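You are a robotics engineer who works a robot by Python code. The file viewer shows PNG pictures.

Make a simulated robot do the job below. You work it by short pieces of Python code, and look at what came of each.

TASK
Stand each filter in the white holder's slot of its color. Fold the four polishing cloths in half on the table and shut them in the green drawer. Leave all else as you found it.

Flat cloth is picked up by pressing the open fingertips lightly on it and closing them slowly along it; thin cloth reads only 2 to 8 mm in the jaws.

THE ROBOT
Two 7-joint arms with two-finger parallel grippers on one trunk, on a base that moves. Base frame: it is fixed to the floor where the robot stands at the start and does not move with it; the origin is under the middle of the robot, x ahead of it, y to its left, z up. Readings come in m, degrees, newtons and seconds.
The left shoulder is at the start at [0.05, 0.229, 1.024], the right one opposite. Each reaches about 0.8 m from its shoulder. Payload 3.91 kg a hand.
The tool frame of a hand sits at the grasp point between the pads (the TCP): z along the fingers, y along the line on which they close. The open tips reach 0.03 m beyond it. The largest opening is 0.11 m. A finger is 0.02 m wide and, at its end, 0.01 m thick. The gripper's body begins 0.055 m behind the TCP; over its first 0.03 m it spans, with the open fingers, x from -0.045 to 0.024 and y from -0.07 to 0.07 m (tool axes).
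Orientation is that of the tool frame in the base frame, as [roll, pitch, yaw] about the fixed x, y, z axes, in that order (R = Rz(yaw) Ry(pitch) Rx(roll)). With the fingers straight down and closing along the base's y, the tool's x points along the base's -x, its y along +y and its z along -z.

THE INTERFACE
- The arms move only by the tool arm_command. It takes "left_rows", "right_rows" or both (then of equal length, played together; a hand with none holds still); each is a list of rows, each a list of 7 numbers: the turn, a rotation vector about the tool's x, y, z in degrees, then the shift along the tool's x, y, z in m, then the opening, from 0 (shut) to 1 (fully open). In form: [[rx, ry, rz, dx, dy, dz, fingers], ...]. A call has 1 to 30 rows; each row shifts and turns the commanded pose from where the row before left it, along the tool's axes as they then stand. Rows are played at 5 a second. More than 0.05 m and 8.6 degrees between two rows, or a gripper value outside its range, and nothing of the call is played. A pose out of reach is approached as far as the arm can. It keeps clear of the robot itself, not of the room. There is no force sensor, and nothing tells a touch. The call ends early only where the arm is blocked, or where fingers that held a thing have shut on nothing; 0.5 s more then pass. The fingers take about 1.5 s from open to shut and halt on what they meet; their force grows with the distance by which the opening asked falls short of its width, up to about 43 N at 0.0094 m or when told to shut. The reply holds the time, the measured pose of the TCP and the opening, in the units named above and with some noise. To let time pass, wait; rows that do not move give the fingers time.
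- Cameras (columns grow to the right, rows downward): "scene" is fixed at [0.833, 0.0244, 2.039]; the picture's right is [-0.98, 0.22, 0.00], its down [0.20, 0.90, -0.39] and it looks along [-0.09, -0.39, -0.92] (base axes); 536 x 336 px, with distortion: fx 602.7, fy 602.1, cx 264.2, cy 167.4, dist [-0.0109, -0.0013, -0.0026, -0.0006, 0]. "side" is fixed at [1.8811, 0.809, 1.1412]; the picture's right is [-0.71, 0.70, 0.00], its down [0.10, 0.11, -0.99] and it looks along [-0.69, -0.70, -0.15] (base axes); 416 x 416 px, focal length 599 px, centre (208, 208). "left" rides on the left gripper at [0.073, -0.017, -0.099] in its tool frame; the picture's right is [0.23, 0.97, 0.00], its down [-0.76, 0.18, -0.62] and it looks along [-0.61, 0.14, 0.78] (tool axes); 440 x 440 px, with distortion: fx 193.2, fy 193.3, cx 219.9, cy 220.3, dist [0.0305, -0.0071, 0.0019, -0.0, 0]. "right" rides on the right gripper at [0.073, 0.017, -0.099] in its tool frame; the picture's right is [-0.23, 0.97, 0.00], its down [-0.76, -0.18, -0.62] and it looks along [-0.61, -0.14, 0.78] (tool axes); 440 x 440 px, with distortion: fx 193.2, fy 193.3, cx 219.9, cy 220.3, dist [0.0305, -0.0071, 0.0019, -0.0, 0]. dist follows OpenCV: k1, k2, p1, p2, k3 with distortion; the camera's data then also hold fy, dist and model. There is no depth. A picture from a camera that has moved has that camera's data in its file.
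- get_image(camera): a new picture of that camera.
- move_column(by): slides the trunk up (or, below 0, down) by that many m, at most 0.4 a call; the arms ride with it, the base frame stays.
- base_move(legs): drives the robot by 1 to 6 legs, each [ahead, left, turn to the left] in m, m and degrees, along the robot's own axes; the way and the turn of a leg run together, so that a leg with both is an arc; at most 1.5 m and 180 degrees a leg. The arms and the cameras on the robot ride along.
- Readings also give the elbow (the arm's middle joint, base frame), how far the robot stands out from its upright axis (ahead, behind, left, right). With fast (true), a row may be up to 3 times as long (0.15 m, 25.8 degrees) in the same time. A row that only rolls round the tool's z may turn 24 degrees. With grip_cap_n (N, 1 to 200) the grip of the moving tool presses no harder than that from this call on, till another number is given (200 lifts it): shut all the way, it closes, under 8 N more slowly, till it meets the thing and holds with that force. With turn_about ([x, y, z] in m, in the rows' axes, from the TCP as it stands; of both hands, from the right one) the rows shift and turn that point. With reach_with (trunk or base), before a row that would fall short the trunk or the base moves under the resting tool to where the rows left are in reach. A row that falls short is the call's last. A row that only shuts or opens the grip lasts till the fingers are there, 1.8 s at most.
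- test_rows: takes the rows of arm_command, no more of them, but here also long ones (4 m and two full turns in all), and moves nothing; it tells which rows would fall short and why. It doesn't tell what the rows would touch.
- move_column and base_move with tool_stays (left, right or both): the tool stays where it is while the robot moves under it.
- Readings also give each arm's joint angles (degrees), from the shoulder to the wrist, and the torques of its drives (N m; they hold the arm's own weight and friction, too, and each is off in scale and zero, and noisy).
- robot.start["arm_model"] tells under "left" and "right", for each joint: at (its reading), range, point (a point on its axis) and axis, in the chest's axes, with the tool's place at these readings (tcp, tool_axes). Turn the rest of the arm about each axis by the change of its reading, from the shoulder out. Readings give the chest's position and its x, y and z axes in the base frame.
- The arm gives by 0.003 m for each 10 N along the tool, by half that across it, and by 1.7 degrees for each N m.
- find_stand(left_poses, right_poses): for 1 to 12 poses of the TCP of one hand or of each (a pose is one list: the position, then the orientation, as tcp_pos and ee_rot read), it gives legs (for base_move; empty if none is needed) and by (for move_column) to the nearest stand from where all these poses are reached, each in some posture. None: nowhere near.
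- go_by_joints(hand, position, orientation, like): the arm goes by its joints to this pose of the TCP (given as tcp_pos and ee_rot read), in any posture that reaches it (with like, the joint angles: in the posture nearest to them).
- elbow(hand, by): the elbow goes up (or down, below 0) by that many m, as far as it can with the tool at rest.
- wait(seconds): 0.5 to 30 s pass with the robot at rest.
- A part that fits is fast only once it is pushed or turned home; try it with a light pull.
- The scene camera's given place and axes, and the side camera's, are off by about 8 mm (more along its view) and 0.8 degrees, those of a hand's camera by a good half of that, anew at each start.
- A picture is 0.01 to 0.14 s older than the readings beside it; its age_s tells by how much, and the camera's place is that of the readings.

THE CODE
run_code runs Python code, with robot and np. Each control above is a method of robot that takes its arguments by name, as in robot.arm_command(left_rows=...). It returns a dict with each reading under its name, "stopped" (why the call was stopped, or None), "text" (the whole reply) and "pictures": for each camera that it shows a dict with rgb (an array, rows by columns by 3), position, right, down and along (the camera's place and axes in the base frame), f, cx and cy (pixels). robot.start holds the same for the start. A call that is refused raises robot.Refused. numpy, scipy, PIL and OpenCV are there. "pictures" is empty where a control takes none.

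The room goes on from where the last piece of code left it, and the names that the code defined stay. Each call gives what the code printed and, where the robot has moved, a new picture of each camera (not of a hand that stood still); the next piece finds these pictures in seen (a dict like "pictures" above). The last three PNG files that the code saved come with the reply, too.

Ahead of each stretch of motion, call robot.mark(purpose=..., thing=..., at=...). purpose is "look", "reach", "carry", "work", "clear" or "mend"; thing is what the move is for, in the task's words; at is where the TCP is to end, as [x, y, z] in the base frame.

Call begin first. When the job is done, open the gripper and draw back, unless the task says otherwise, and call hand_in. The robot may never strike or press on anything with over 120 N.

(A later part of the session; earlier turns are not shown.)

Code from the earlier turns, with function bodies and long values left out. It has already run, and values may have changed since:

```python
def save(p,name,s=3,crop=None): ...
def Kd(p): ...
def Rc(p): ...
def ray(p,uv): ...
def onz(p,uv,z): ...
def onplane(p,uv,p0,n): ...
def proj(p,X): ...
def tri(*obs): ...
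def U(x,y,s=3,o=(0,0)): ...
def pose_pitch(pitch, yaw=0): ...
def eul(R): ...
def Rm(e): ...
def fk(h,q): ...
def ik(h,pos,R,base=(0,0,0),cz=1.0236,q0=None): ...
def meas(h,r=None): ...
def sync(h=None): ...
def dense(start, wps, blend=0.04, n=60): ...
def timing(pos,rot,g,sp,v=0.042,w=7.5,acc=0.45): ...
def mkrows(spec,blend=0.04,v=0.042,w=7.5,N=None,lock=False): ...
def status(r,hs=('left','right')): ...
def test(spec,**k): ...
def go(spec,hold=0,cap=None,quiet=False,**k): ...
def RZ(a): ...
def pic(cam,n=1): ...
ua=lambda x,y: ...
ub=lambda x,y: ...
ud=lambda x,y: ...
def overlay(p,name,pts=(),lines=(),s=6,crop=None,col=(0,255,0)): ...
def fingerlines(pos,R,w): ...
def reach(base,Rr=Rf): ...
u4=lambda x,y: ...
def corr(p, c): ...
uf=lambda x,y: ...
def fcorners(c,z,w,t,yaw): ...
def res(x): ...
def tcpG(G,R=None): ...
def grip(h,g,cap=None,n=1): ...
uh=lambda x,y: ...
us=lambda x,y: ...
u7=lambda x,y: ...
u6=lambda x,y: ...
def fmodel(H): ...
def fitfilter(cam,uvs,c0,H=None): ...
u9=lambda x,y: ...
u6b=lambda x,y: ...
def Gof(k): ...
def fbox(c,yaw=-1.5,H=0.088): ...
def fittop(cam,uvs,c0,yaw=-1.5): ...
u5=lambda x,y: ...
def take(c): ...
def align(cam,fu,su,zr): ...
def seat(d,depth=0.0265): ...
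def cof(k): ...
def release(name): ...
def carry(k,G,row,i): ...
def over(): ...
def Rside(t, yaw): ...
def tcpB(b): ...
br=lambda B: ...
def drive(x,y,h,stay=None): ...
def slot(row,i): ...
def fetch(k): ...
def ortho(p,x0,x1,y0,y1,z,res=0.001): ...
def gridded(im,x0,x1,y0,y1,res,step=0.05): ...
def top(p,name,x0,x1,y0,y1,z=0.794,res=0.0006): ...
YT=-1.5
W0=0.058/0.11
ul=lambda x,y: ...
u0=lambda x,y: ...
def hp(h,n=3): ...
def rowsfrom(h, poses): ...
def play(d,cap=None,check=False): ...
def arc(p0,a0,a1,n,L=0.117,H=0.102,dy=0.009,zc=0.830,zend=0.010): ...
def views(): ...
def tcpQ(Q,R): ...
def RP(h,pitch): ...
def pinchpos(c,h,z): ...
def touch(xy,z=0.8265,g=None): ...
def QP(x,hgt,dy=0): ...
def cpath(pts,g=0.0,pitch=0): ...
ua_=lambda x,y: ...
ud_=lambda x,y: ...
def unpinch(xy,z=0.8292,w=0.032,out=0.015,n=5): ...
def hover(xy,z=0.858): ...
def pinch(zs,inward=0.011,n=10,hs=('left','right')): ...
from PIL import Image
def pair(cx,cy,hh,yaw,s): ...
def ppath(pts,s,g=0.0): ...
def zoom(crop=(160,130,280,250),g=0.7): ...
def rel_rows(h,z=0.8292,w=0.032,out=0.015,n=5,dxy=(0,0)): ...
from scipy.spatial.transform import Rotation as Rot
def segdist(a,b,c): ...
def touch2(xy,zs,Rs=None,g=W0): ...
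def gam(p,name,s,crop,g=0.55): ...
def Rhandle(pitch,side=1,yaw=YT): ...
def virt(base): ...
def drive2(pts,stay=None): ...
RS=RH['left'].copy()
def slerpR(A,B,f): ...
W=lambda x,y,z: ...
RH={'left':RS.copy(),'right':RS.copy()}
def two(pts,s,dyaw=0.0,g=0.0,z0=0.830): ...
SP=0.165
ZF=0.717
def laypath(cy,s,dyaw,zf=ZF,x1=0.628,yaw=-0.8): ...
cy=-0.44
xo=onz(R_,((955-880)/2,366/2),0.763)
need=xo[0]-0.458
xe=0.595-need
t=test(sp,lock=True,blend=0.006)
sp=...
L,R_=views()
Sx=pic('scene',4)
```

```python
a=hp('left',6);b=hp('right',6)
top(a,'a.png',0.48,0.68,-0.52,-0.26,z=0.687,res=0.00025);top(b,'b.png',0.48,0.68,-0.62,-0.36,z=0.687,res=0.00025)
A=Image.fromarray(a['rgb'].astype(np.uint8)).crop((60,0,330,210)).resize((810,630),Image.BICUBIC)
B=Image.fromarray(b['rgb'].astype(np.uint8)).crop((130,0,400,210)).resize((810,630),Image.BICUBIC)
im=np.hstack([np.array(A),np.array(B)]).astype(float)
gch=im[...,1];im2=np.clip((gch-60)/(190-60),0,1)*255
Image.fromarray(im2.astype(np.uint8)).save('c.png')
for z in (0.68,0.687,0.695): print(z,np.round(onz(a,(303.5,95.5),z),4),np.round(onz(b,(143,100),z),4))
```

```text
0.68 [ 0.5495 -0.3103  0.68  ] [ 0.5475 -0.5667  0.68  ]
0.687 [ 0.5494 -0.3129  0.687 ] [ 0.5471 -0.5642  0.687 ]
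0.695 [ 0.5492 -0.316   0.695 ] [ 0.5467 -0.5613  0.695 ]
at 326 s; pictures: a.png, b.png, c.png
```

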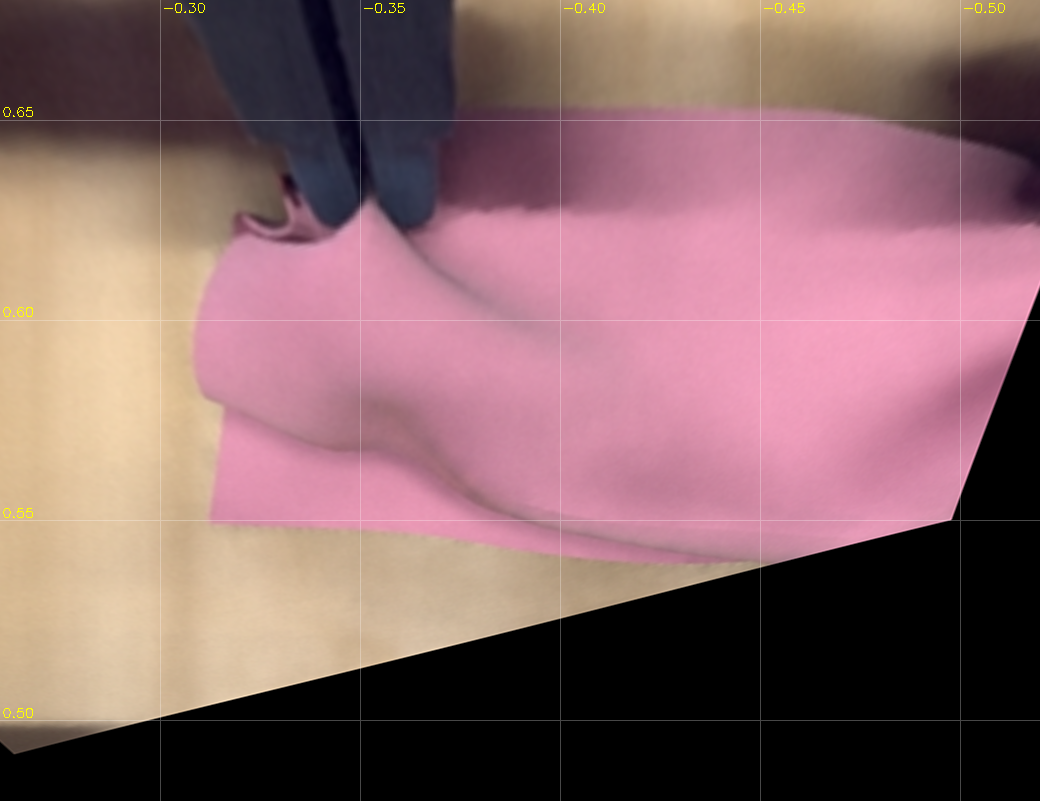

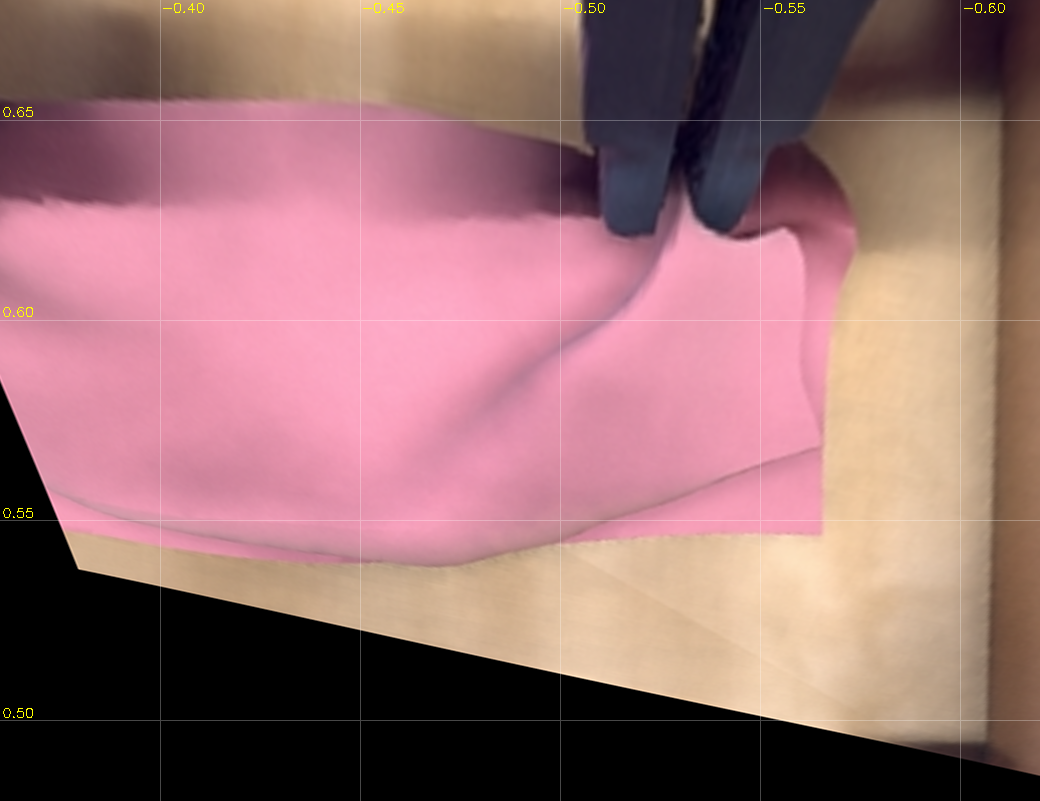

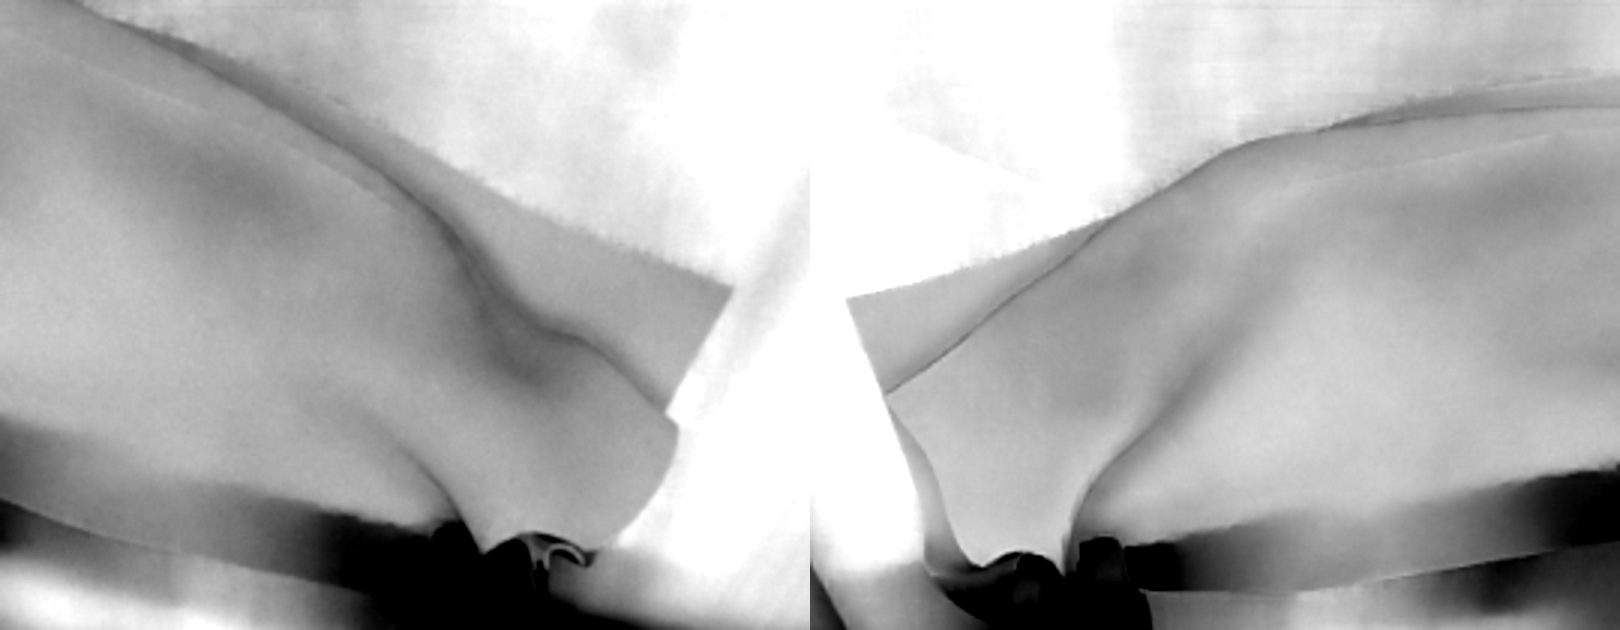

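```python
def tips(pts,s,dyaw=0.0,g=0.0,zf=0.687):
    # pts: (x_tip, y, height of tips over floor, yaw, pitch (+ = tips ahead), speed)
    out={'left':[],'right':[]}
    for x,y,hh,yaw,pt,v in pts:
        R=RZ(yaw+dyaw)@Rot.from_euler('y',-pt,degrees=True).as_matrix()@RZ(-YT)@RS
        for h,sg in(('left',1),('right',-1)):
            p=np.array([x,y,zf+hh])+RZ(yaw)@np.array([0,sg*s/2,0])-0.03*R[:,2]
            out[h].append((p,R,g)+((v,) if v else ()))
    return out
print(tips([(0.6,cy,0.1,0,20,0)],SP)['left'][0][1][:,2])
robot.mark(purpose='mend',thing='right pink polishing cloth',at=[0.52,-0.358,0.87])
sp=tips([(0.585,cy,0.10,-0.8,-6,0.02),(0.52,cy,0.155,-0.8,-16,0.02)],SP,dyaw=2)
t=test(sp,lock=True,blend=0.02)
if 'every row is in reach' in t['text']:
    r=go(sp,lock=True,blend=0.02)
    L,R_=views()
    sd=pic('side',5);gam(sd,'b.png',8,(190,170,320,270),0.8)
    Sx=pic('scene',4);top(Sx,'c.png',0.40,0.80,-0.72,-0.05,z=0.70,res=0.0006)
```

```text
[ 0.342   0.     -0.9397]
9 rows: every row is in reach
t 327.8 stopped None base [0.2515, -0.4446, -0.2] chest z 1.0847
  left [ 0.5287 -0.3566  0.8684] [-179.8, -16.0, -178.8] w 0.0021 err mm [-0.7  0.7 -2.4] deg [-0.2 -0.   0.1] q [80, 34, -86, 125, 98, -92, 93]
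  right [ 0.5257 -0.5227  0.8704] [-179.9, -16.2, -178.5] w 0.0049 err mm [-1.4 -0.4 -0.4] deg [-0.1  0.2  0.3] q [94, 32, -101, 125, -76, 81, -92]
at 329 s; pictures: scene, right, left, side, a.png, b.png, c.png
```

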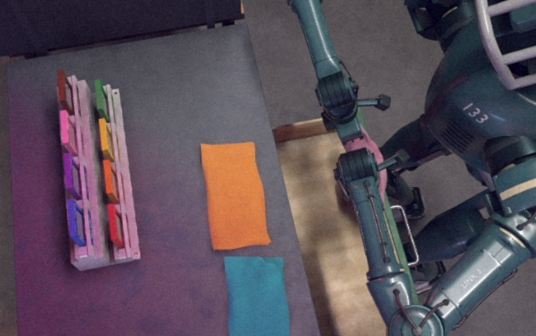

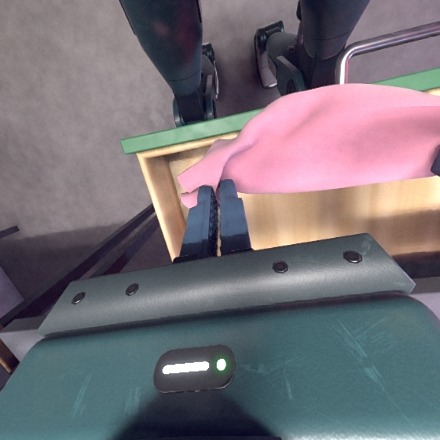

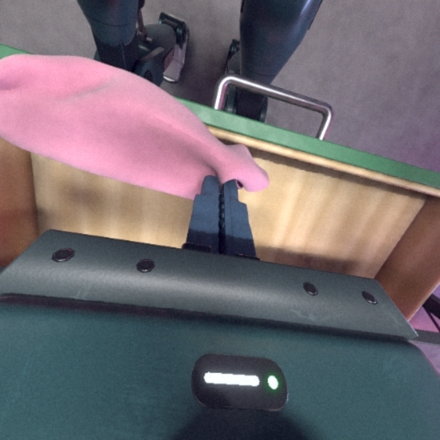

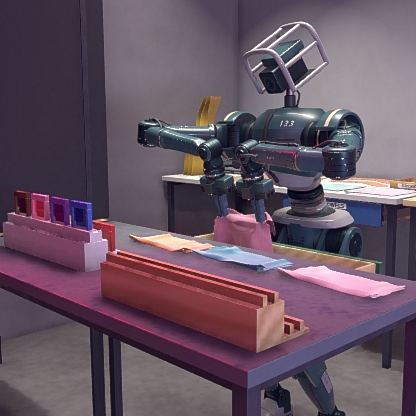

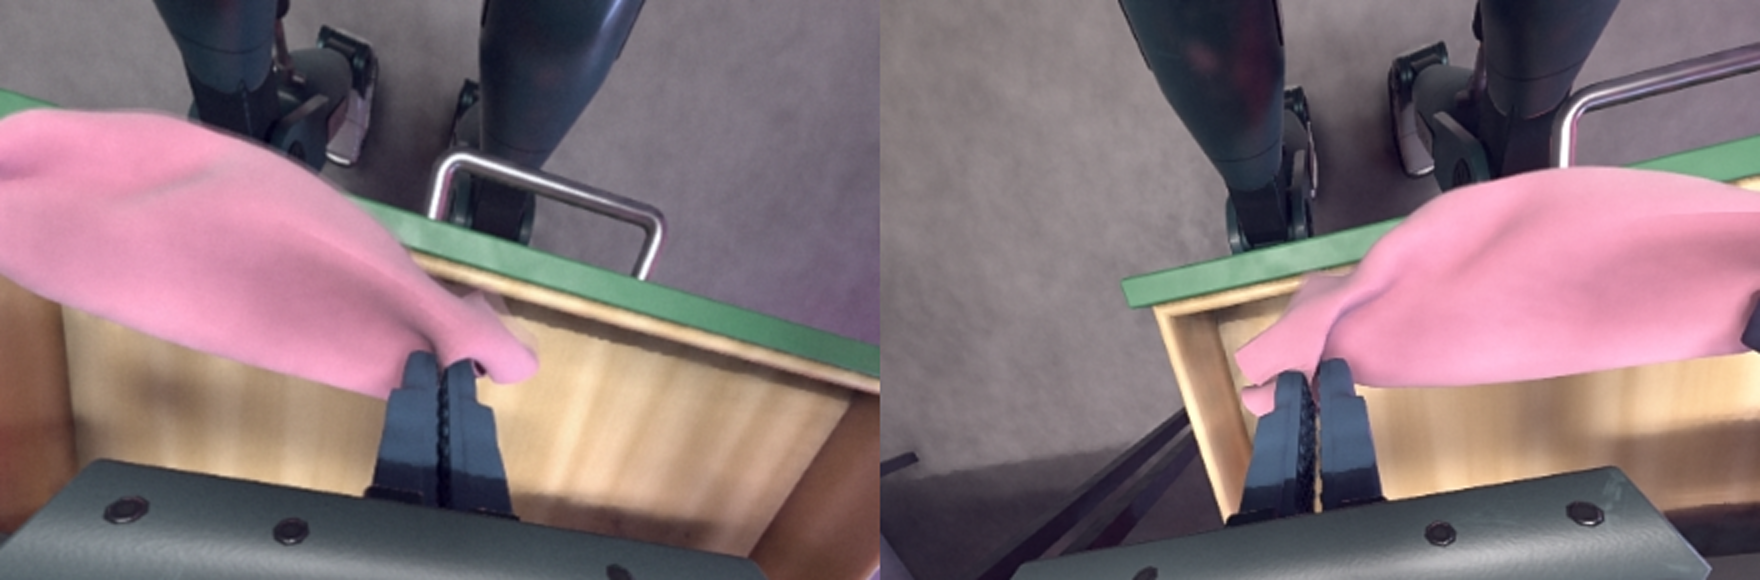

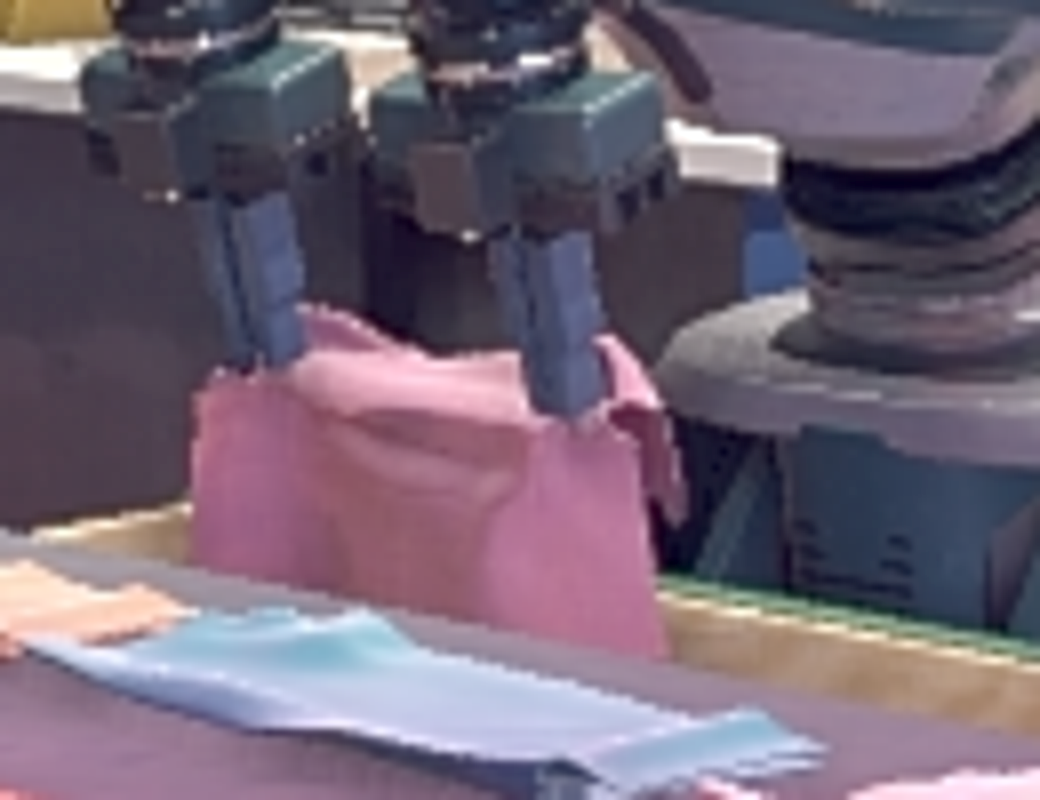

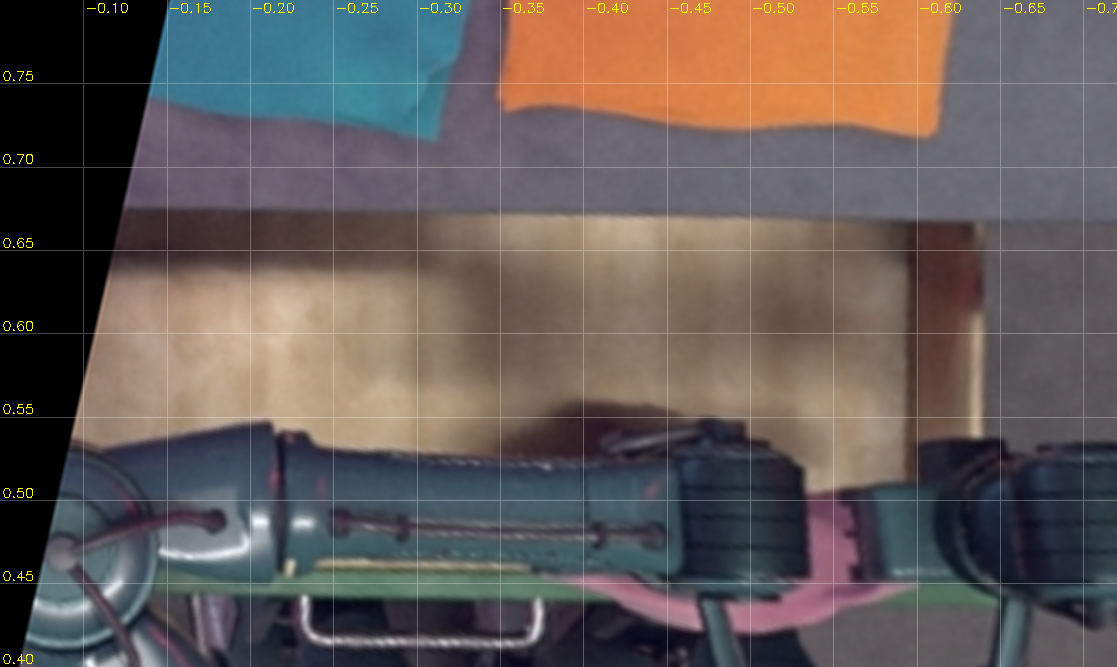

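```python
robot.mark(purpose='carry',thing='right pink polishing cloth',at=[0.628,-0.358,0.72])
sp=tips([(0.494,cy,0.135,-0.8,-10,0.015),(0.494,cy,0.122,-0.8,-8,0.008),(0.522,cy,0.092,-0.8,-3,0.012),(0.546,cy,0.055,-0.8,0,0.012)],SP,dyaw=2)
t=test(sp,lock=True,blend=0.006)
if 'every row is in reach' in t['text']:
    r=go(sp,lock=True,blend=0.006)
    L,R_=views()
    Sx=pic('scene',4);top(Sx,'c.png',0.40,0.80,-0.72,-0.05,z=0.69,res=0.0006)
```

```text
12 rows: every row is in reach
t 331.8 stopped None base [0.2515, -0.4446, -0.2] chest z 1.0847
  left [ 0.5462 -0.3578  0.7699] [-179.7, 0.0, -178.9] w 0.0021 err mm [-1.  -0.3 -2.1] deg [-0.3 -0.  -0.1] q [72, 34, -99, 126, 66, -84, 96]
  right [ 0.5429 -0.5228  0.7708] [-179.7, -0.3, -178.6] w 0.0049 err mm [-1.9 -0.3 -1.2] deg [-0.3  0.3  0.2] q [86, 29, -113, 126, -108, 73, -81]
at 332 s; pictures: scene, right, left, side, a.png, c.png
```

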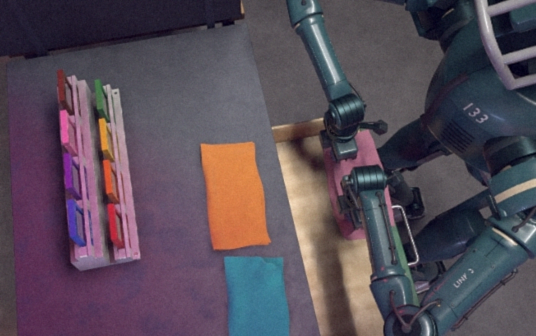

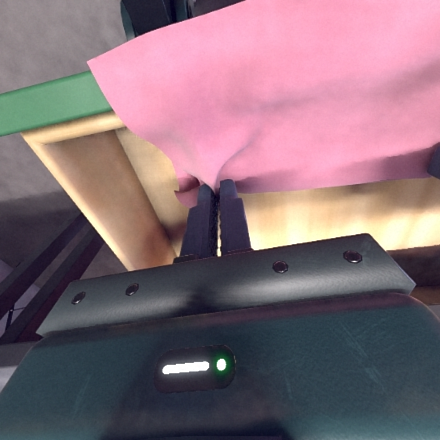

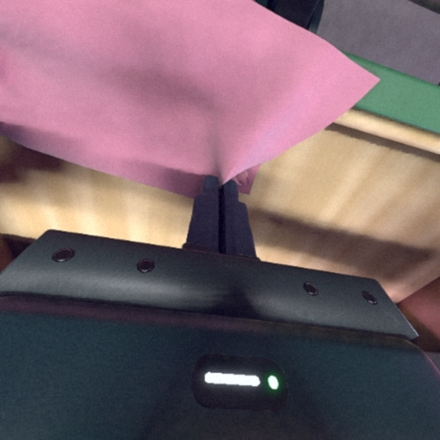

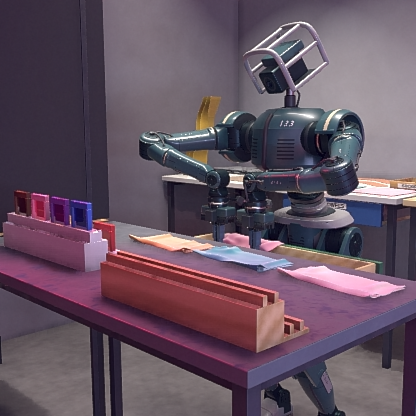

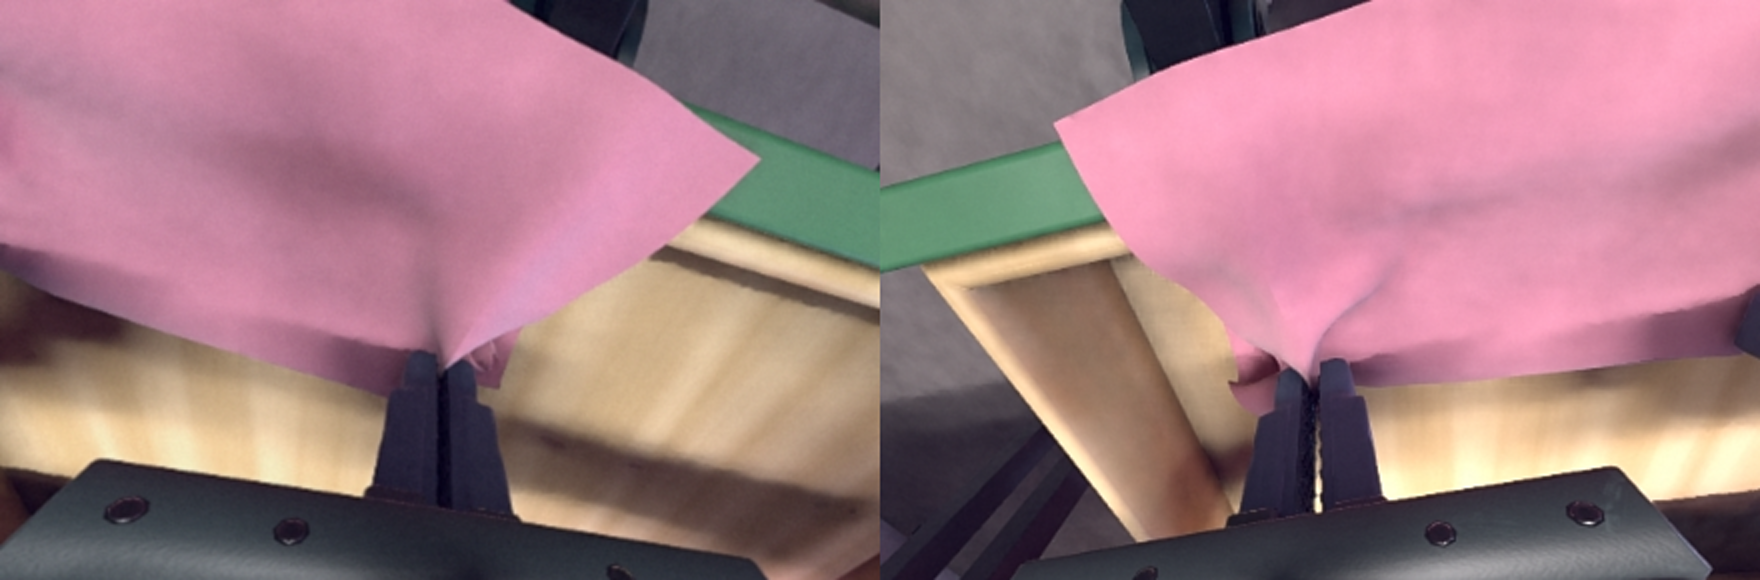

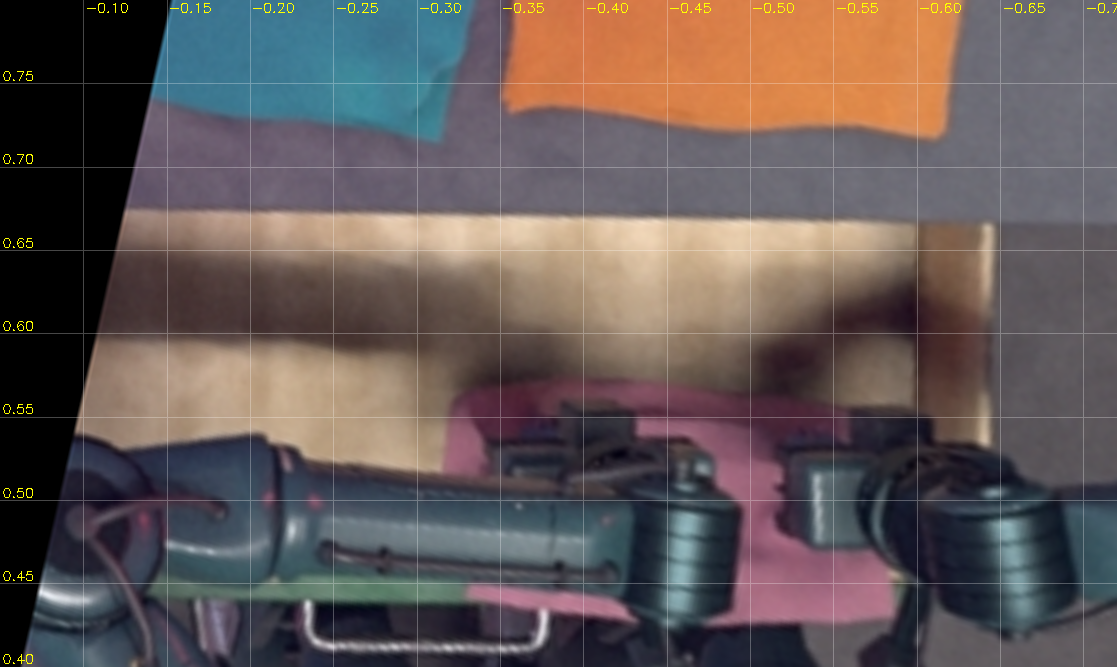

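```python
sp=tips([(0.572,cy,0.040,-0.8,0,0.012),(0.606,cy,0.024,-0.8,0,0.012),(0.627,cy,0.014,-0.8,0,0.008)],SP,dyaw=1)
r=go(sp,lock=True,blend=0.006)
a,b=views()
top(a,'b.png',0.48,0.68,-0.52,-0.26,z=0.689,res=0.0003);top(b,'c.png',0.48,0.68,-0.62,-0.36,z=0.689,res=0.0003)
```

```text
t 334.1 stopped None base [0.2515, -0.4446, -0.2] chest z 1.0845
  left [ 0.6269 -0.3578  0.7292] [-179.8, 0.0, -179.6] w 0.0021 err mm [-1.3 -0.3 -1.8] deg [-0.2 -0.   0.2] q [71, 30, -99, 107, 68, -77, 81]
  right [ 0.6239 -0.5223  0.7293] [-179.9, -0.2, -179.6] w 0.0049 err mm [-1.9  0.2 -1.7] deg [-0.1  0.2  0.2] q [83, 26, -114, 107, -104, 67, -96]
at 334 s; pictures: scene, right, left, side, a.png, b.png, c.png
```

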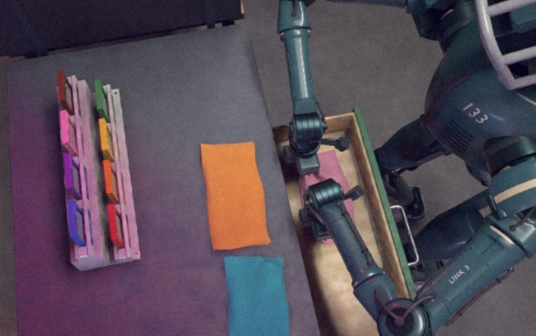

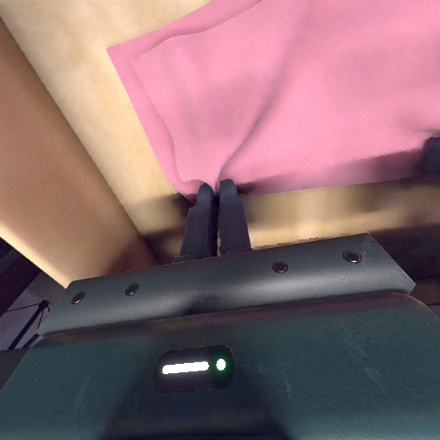

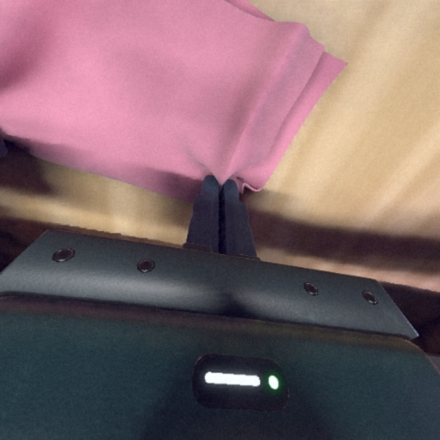

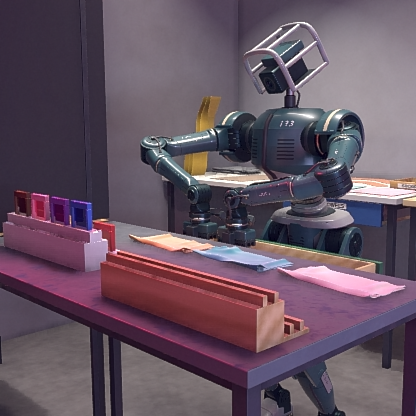

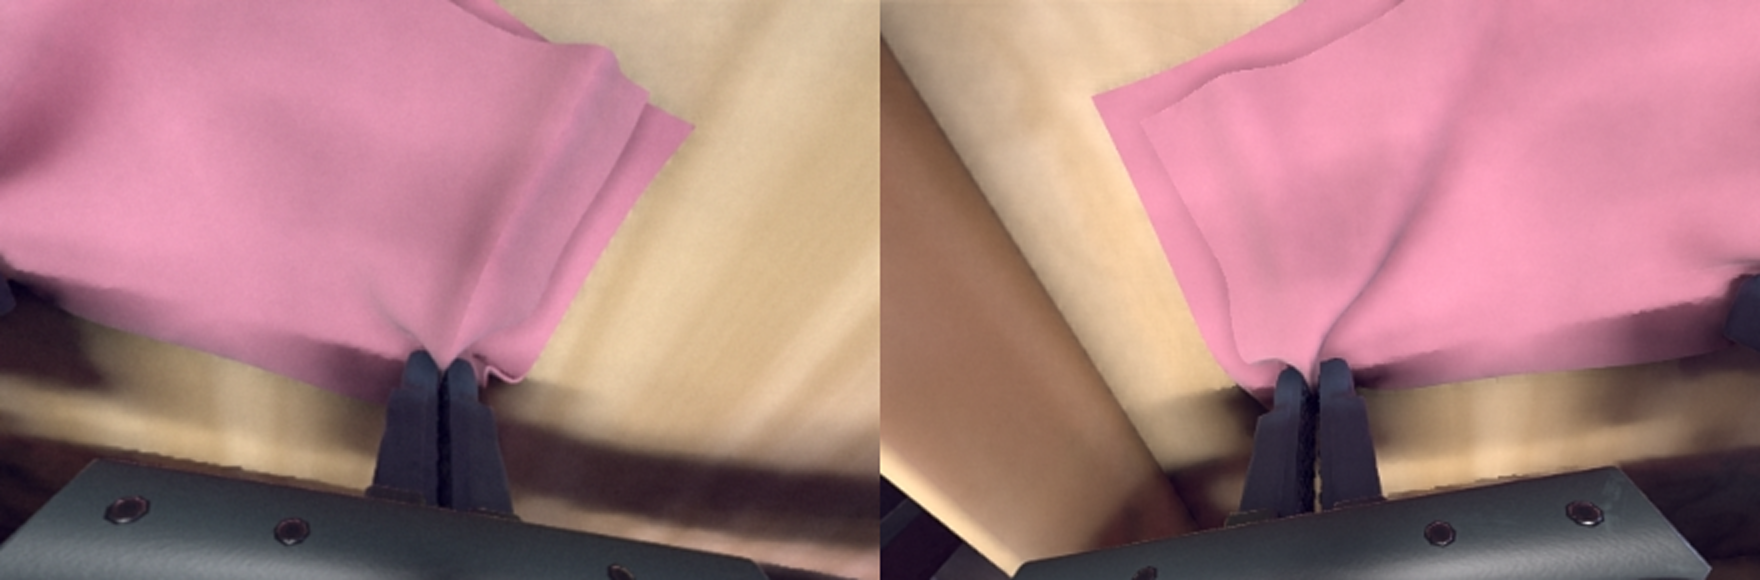

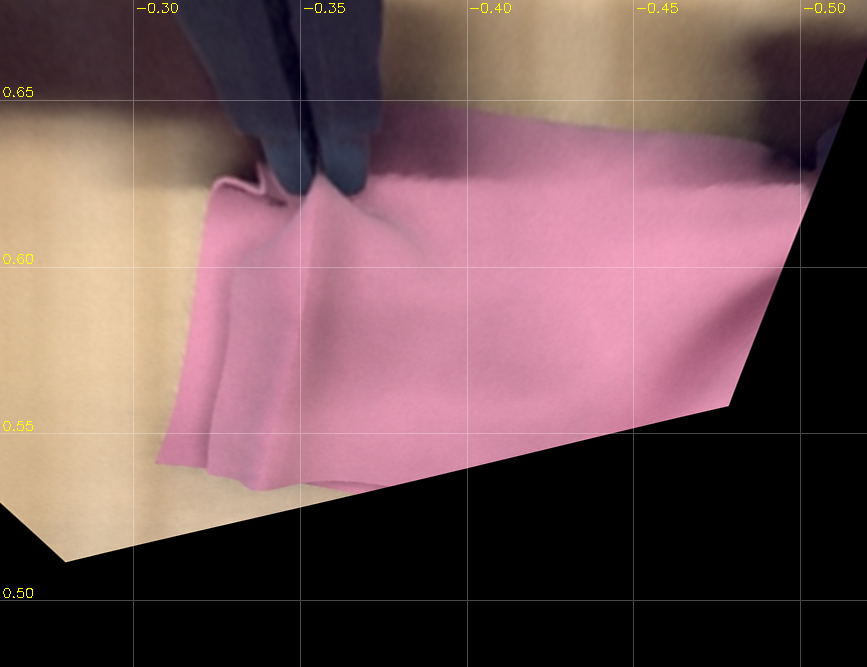

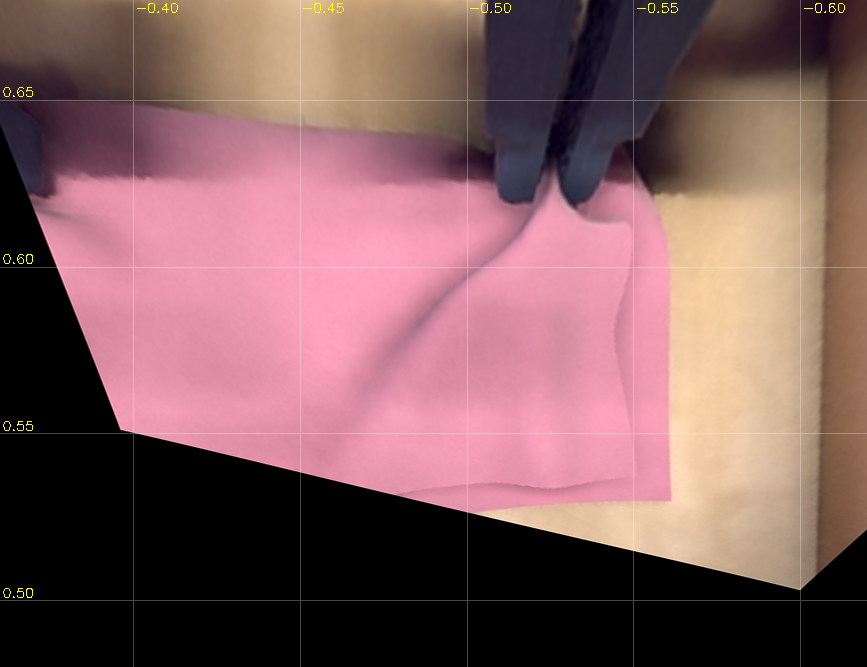

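```python
sp=tips([(0.628,cy,0.003,-0.8,0,0.005)],SP,dyaw=1)
r=go(sp,lock=True,blend=0.002)
zoom(crop=(130,100,310,280),g=0.8)
```

```text
t 335.1 stopped None base [0.2515, -0.4446, -0.2] chest z 1.0846
  left [ 0.6286 -0.3583  0.7196] [-179.7, 0.1, -179.7] w 0.0021 err mm [-0.6 -0.8 -0.4] deg [-0.3 -0.1  0.1] q [70, 30, -99, 106, 67, -76, 81]
  right [ 0.6243 -0.5225  0.7199] [-179.8, -0.1, -179.6] w 0.0049 err mm [-2.5 -0.  -0.1] deg [-0.2  0.1  0.2] q [82, 26, -114, 106, -106, 66, -96]
at 335 s; pictures: scene, right, left, side, a.png
```

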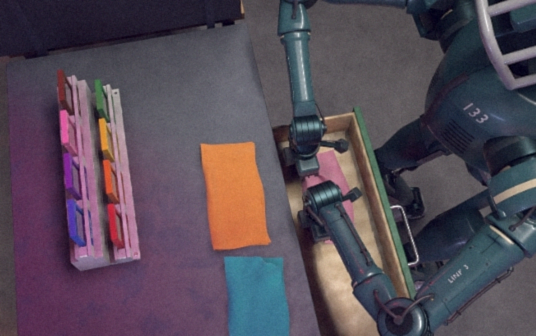

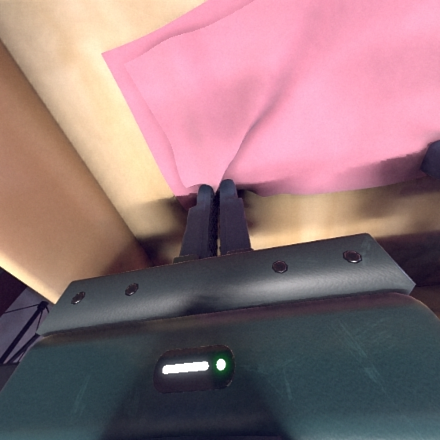

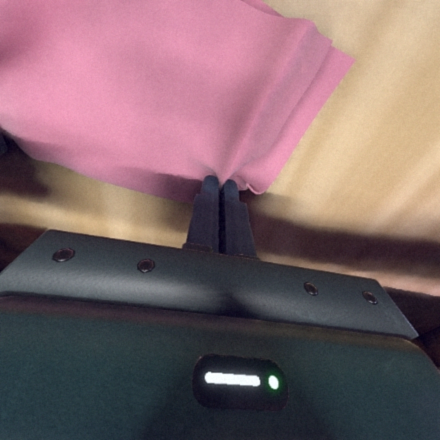

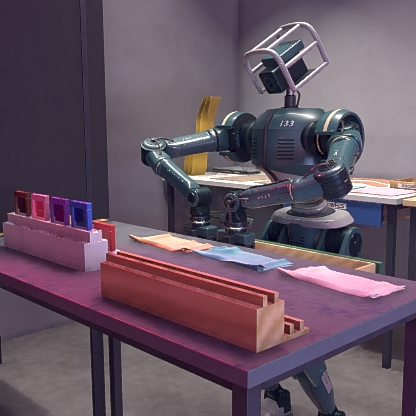

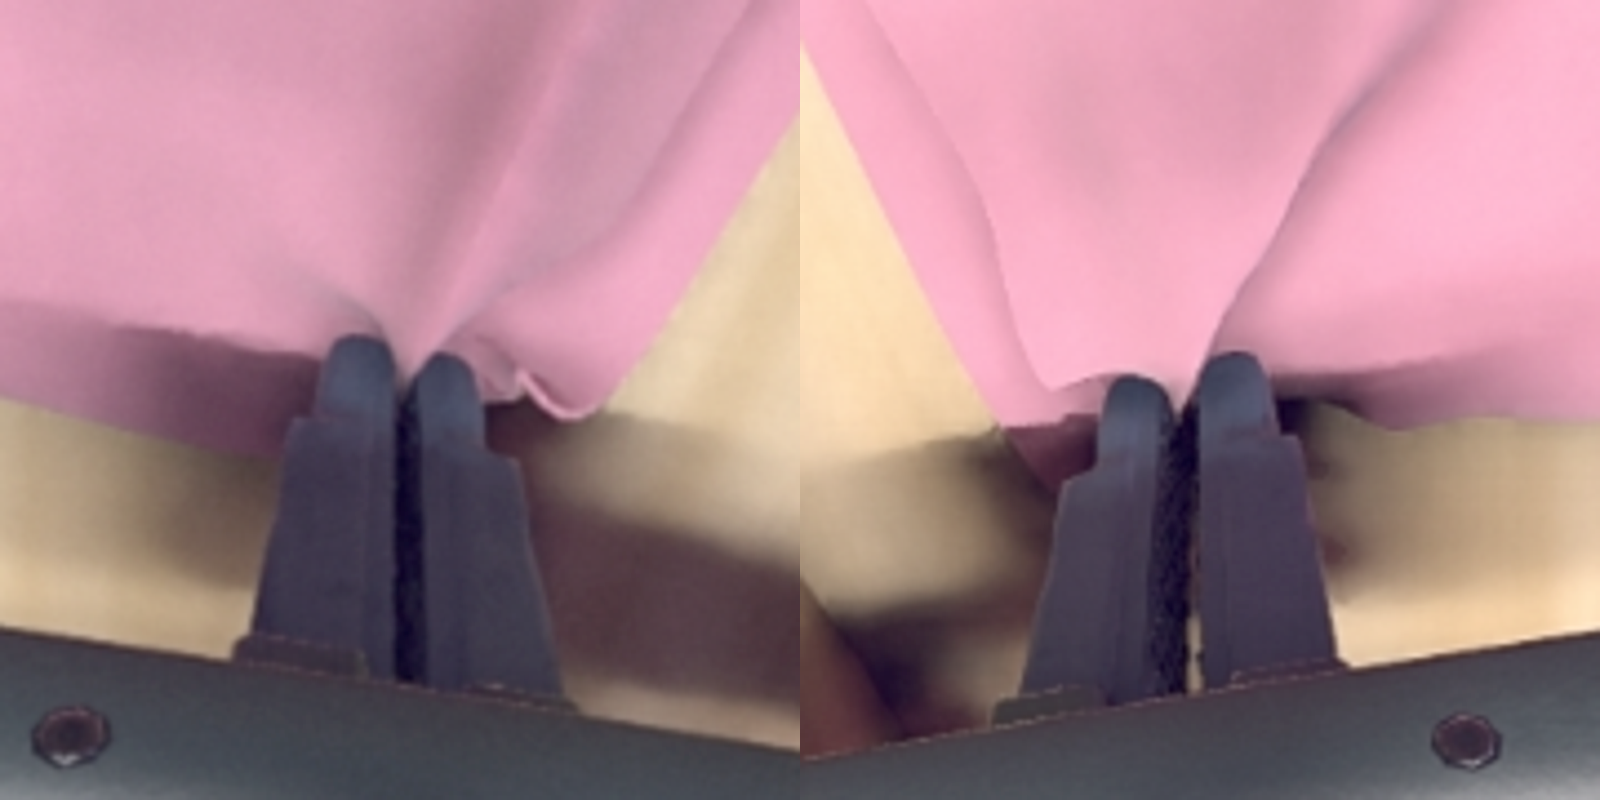

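```python
robot.mark(purpose='clear',thing='right pink polishing cloth',at=[0.62,-0.343,0.86])
pl=rel_rows('left',z=0.7175,w=0.040,out=0.016,n=6)[1:]
pr=rel_rows('right',z=0.7175,w=0.040,out=0.014,n=6)[1:]
for ps in(pl,pr):
    e=ps[-1];ps[-1]=(e[0]+[-0.003,0,0.012],e[1],e[2]);ps+=[(e[0]+[-0.006,0,0.05],e[1],0.45),(e[0]+[-0.006,0,0.085],e[1],W0),(e[0]+[-0.004,0,0.105],e[1],W0)]
r=play({'left':pl,'right':pr},check=True)
a,b=views()
top(a,'b.png',0.48,0.68,-0.60,-0.26,z=0.689,res=0.0003);top(b,'c.png',0.48,0.68,-0.62,-0.28,z=0.689,res=0.0003)
```

```text
t 338.6 stopped None base [0.2515, -0.4446, -0.2] chest z 1.0842
  left [ 0.6235 -0.341   0.8701] [-179.6, 0.1, -179.6] w 0.0574 err mm [-1.6  0.5 -2.4] deg [-0.4 -0.1  0.2] q [86, 36, -90, 118, 86, -89, 82]
  right [ 0.6215 -0.5358  0.8717] [-179.9, -0.3, -179.5] w 0.0584 err mm [-1.4  0.7 -0.8] deg [-0.1  0.3  0.3] q [99, 33, -104, 117, -87, 78, -98]
at 339 s; pictures: scene, right, left, side, a.png, b.png, c.png
```

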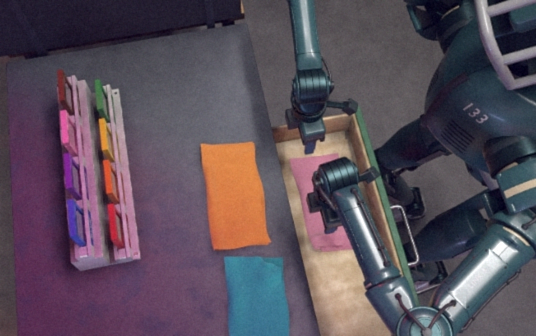

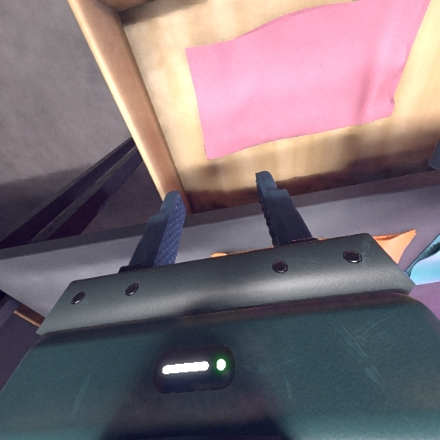

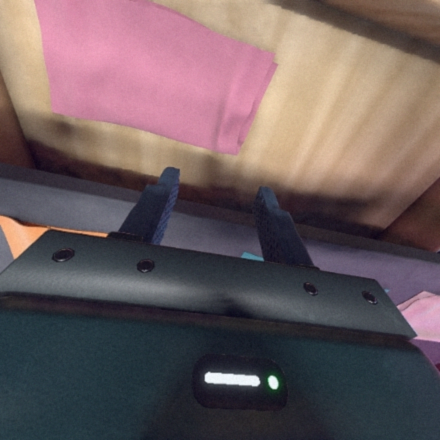

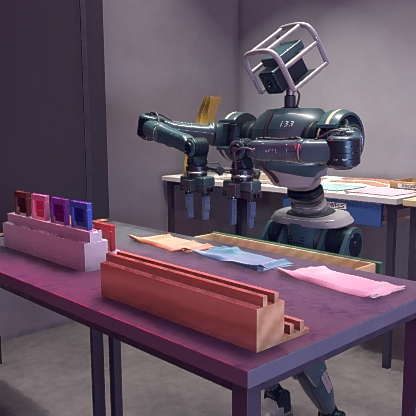

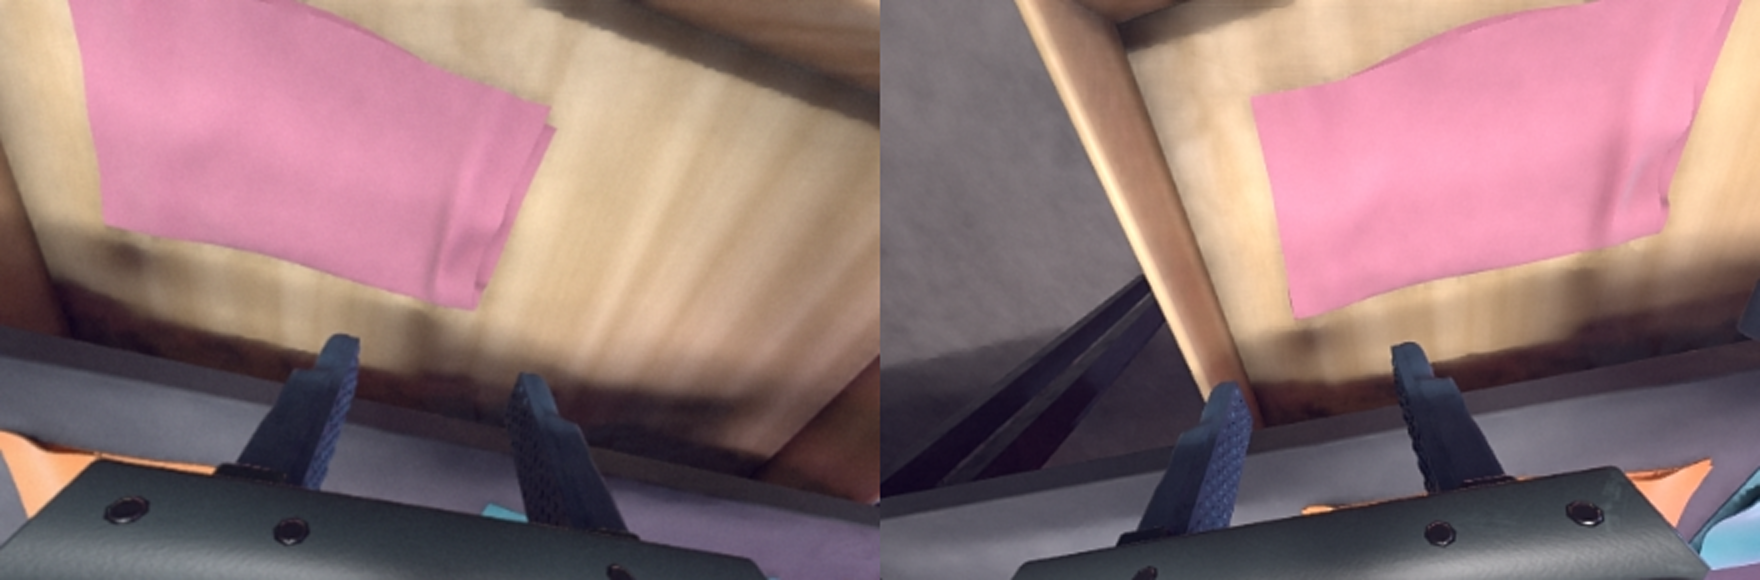

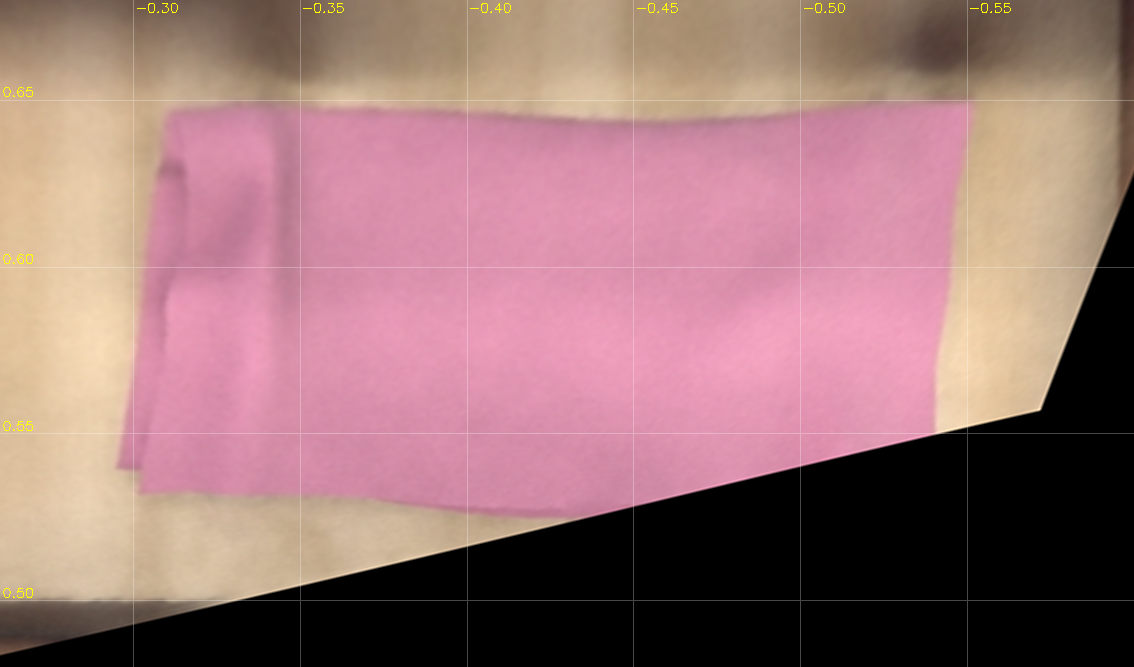

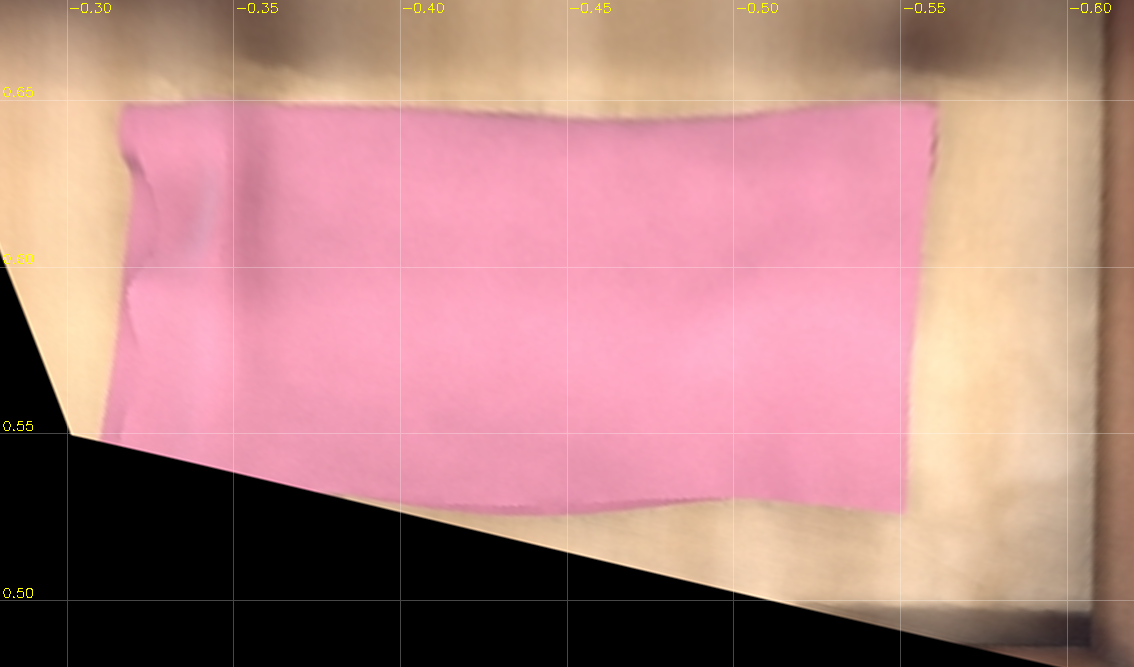

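```python
robot.mark(purpose='reach',thing='orange polishing cloth',at=[0.853,-0.366,0.866])
Rs={h:RZ(-3.5-YT)@RS for h in RH}
xy={'left':[0.853,-0.364],'right':[0.840,-0.547]}
sp={h:[(np.r_[xy[h],0.88]+[-0.05,0.0,0],Rs[h],W0),(np.r_[xy[h],0.868],Rs[h],W0,0.02)] for h in xy}
t=test(sp,lock=True,v=0.04)
if 'every row is in reach' in t['text']:
    r=go(sp,lock=True,v=0.04,hold=1)
    a,b=views()
    top(a,'b.png',0.72,0.90,-0.51,-0.28,z=0.806,res=0.00025);top(b,'c.png',0.71,0.89,-0.64,-0.41,z=0.806,res=0.00025)
```

```text
9 rows: every row is in reach
t 341.1 stopped None base [0.2515, -0.4446, -0.2] chest z 1.0845
  left [ 0.8524 -0.3631  0.8657] [-179.8, -0.1, 176.6] w 0.0574 err mm [-0.6  0.9 -2.3] deg [-0.2  0.1  0.1] q [86, 9, -88, 48, 86, -89, 36]
  right [ 0.8388 -0.5462  0.8655] [-179.6, -0.3, 177.0] w 0.0584 err mm [-1.2  0.8 -2.5] deg [-0.4  0.3  0.5] q [92, 14, -101, 57, -83, 83, -135]
at 341 s; pictures: scene, right, left, side, a.png, b.png, c.png
```

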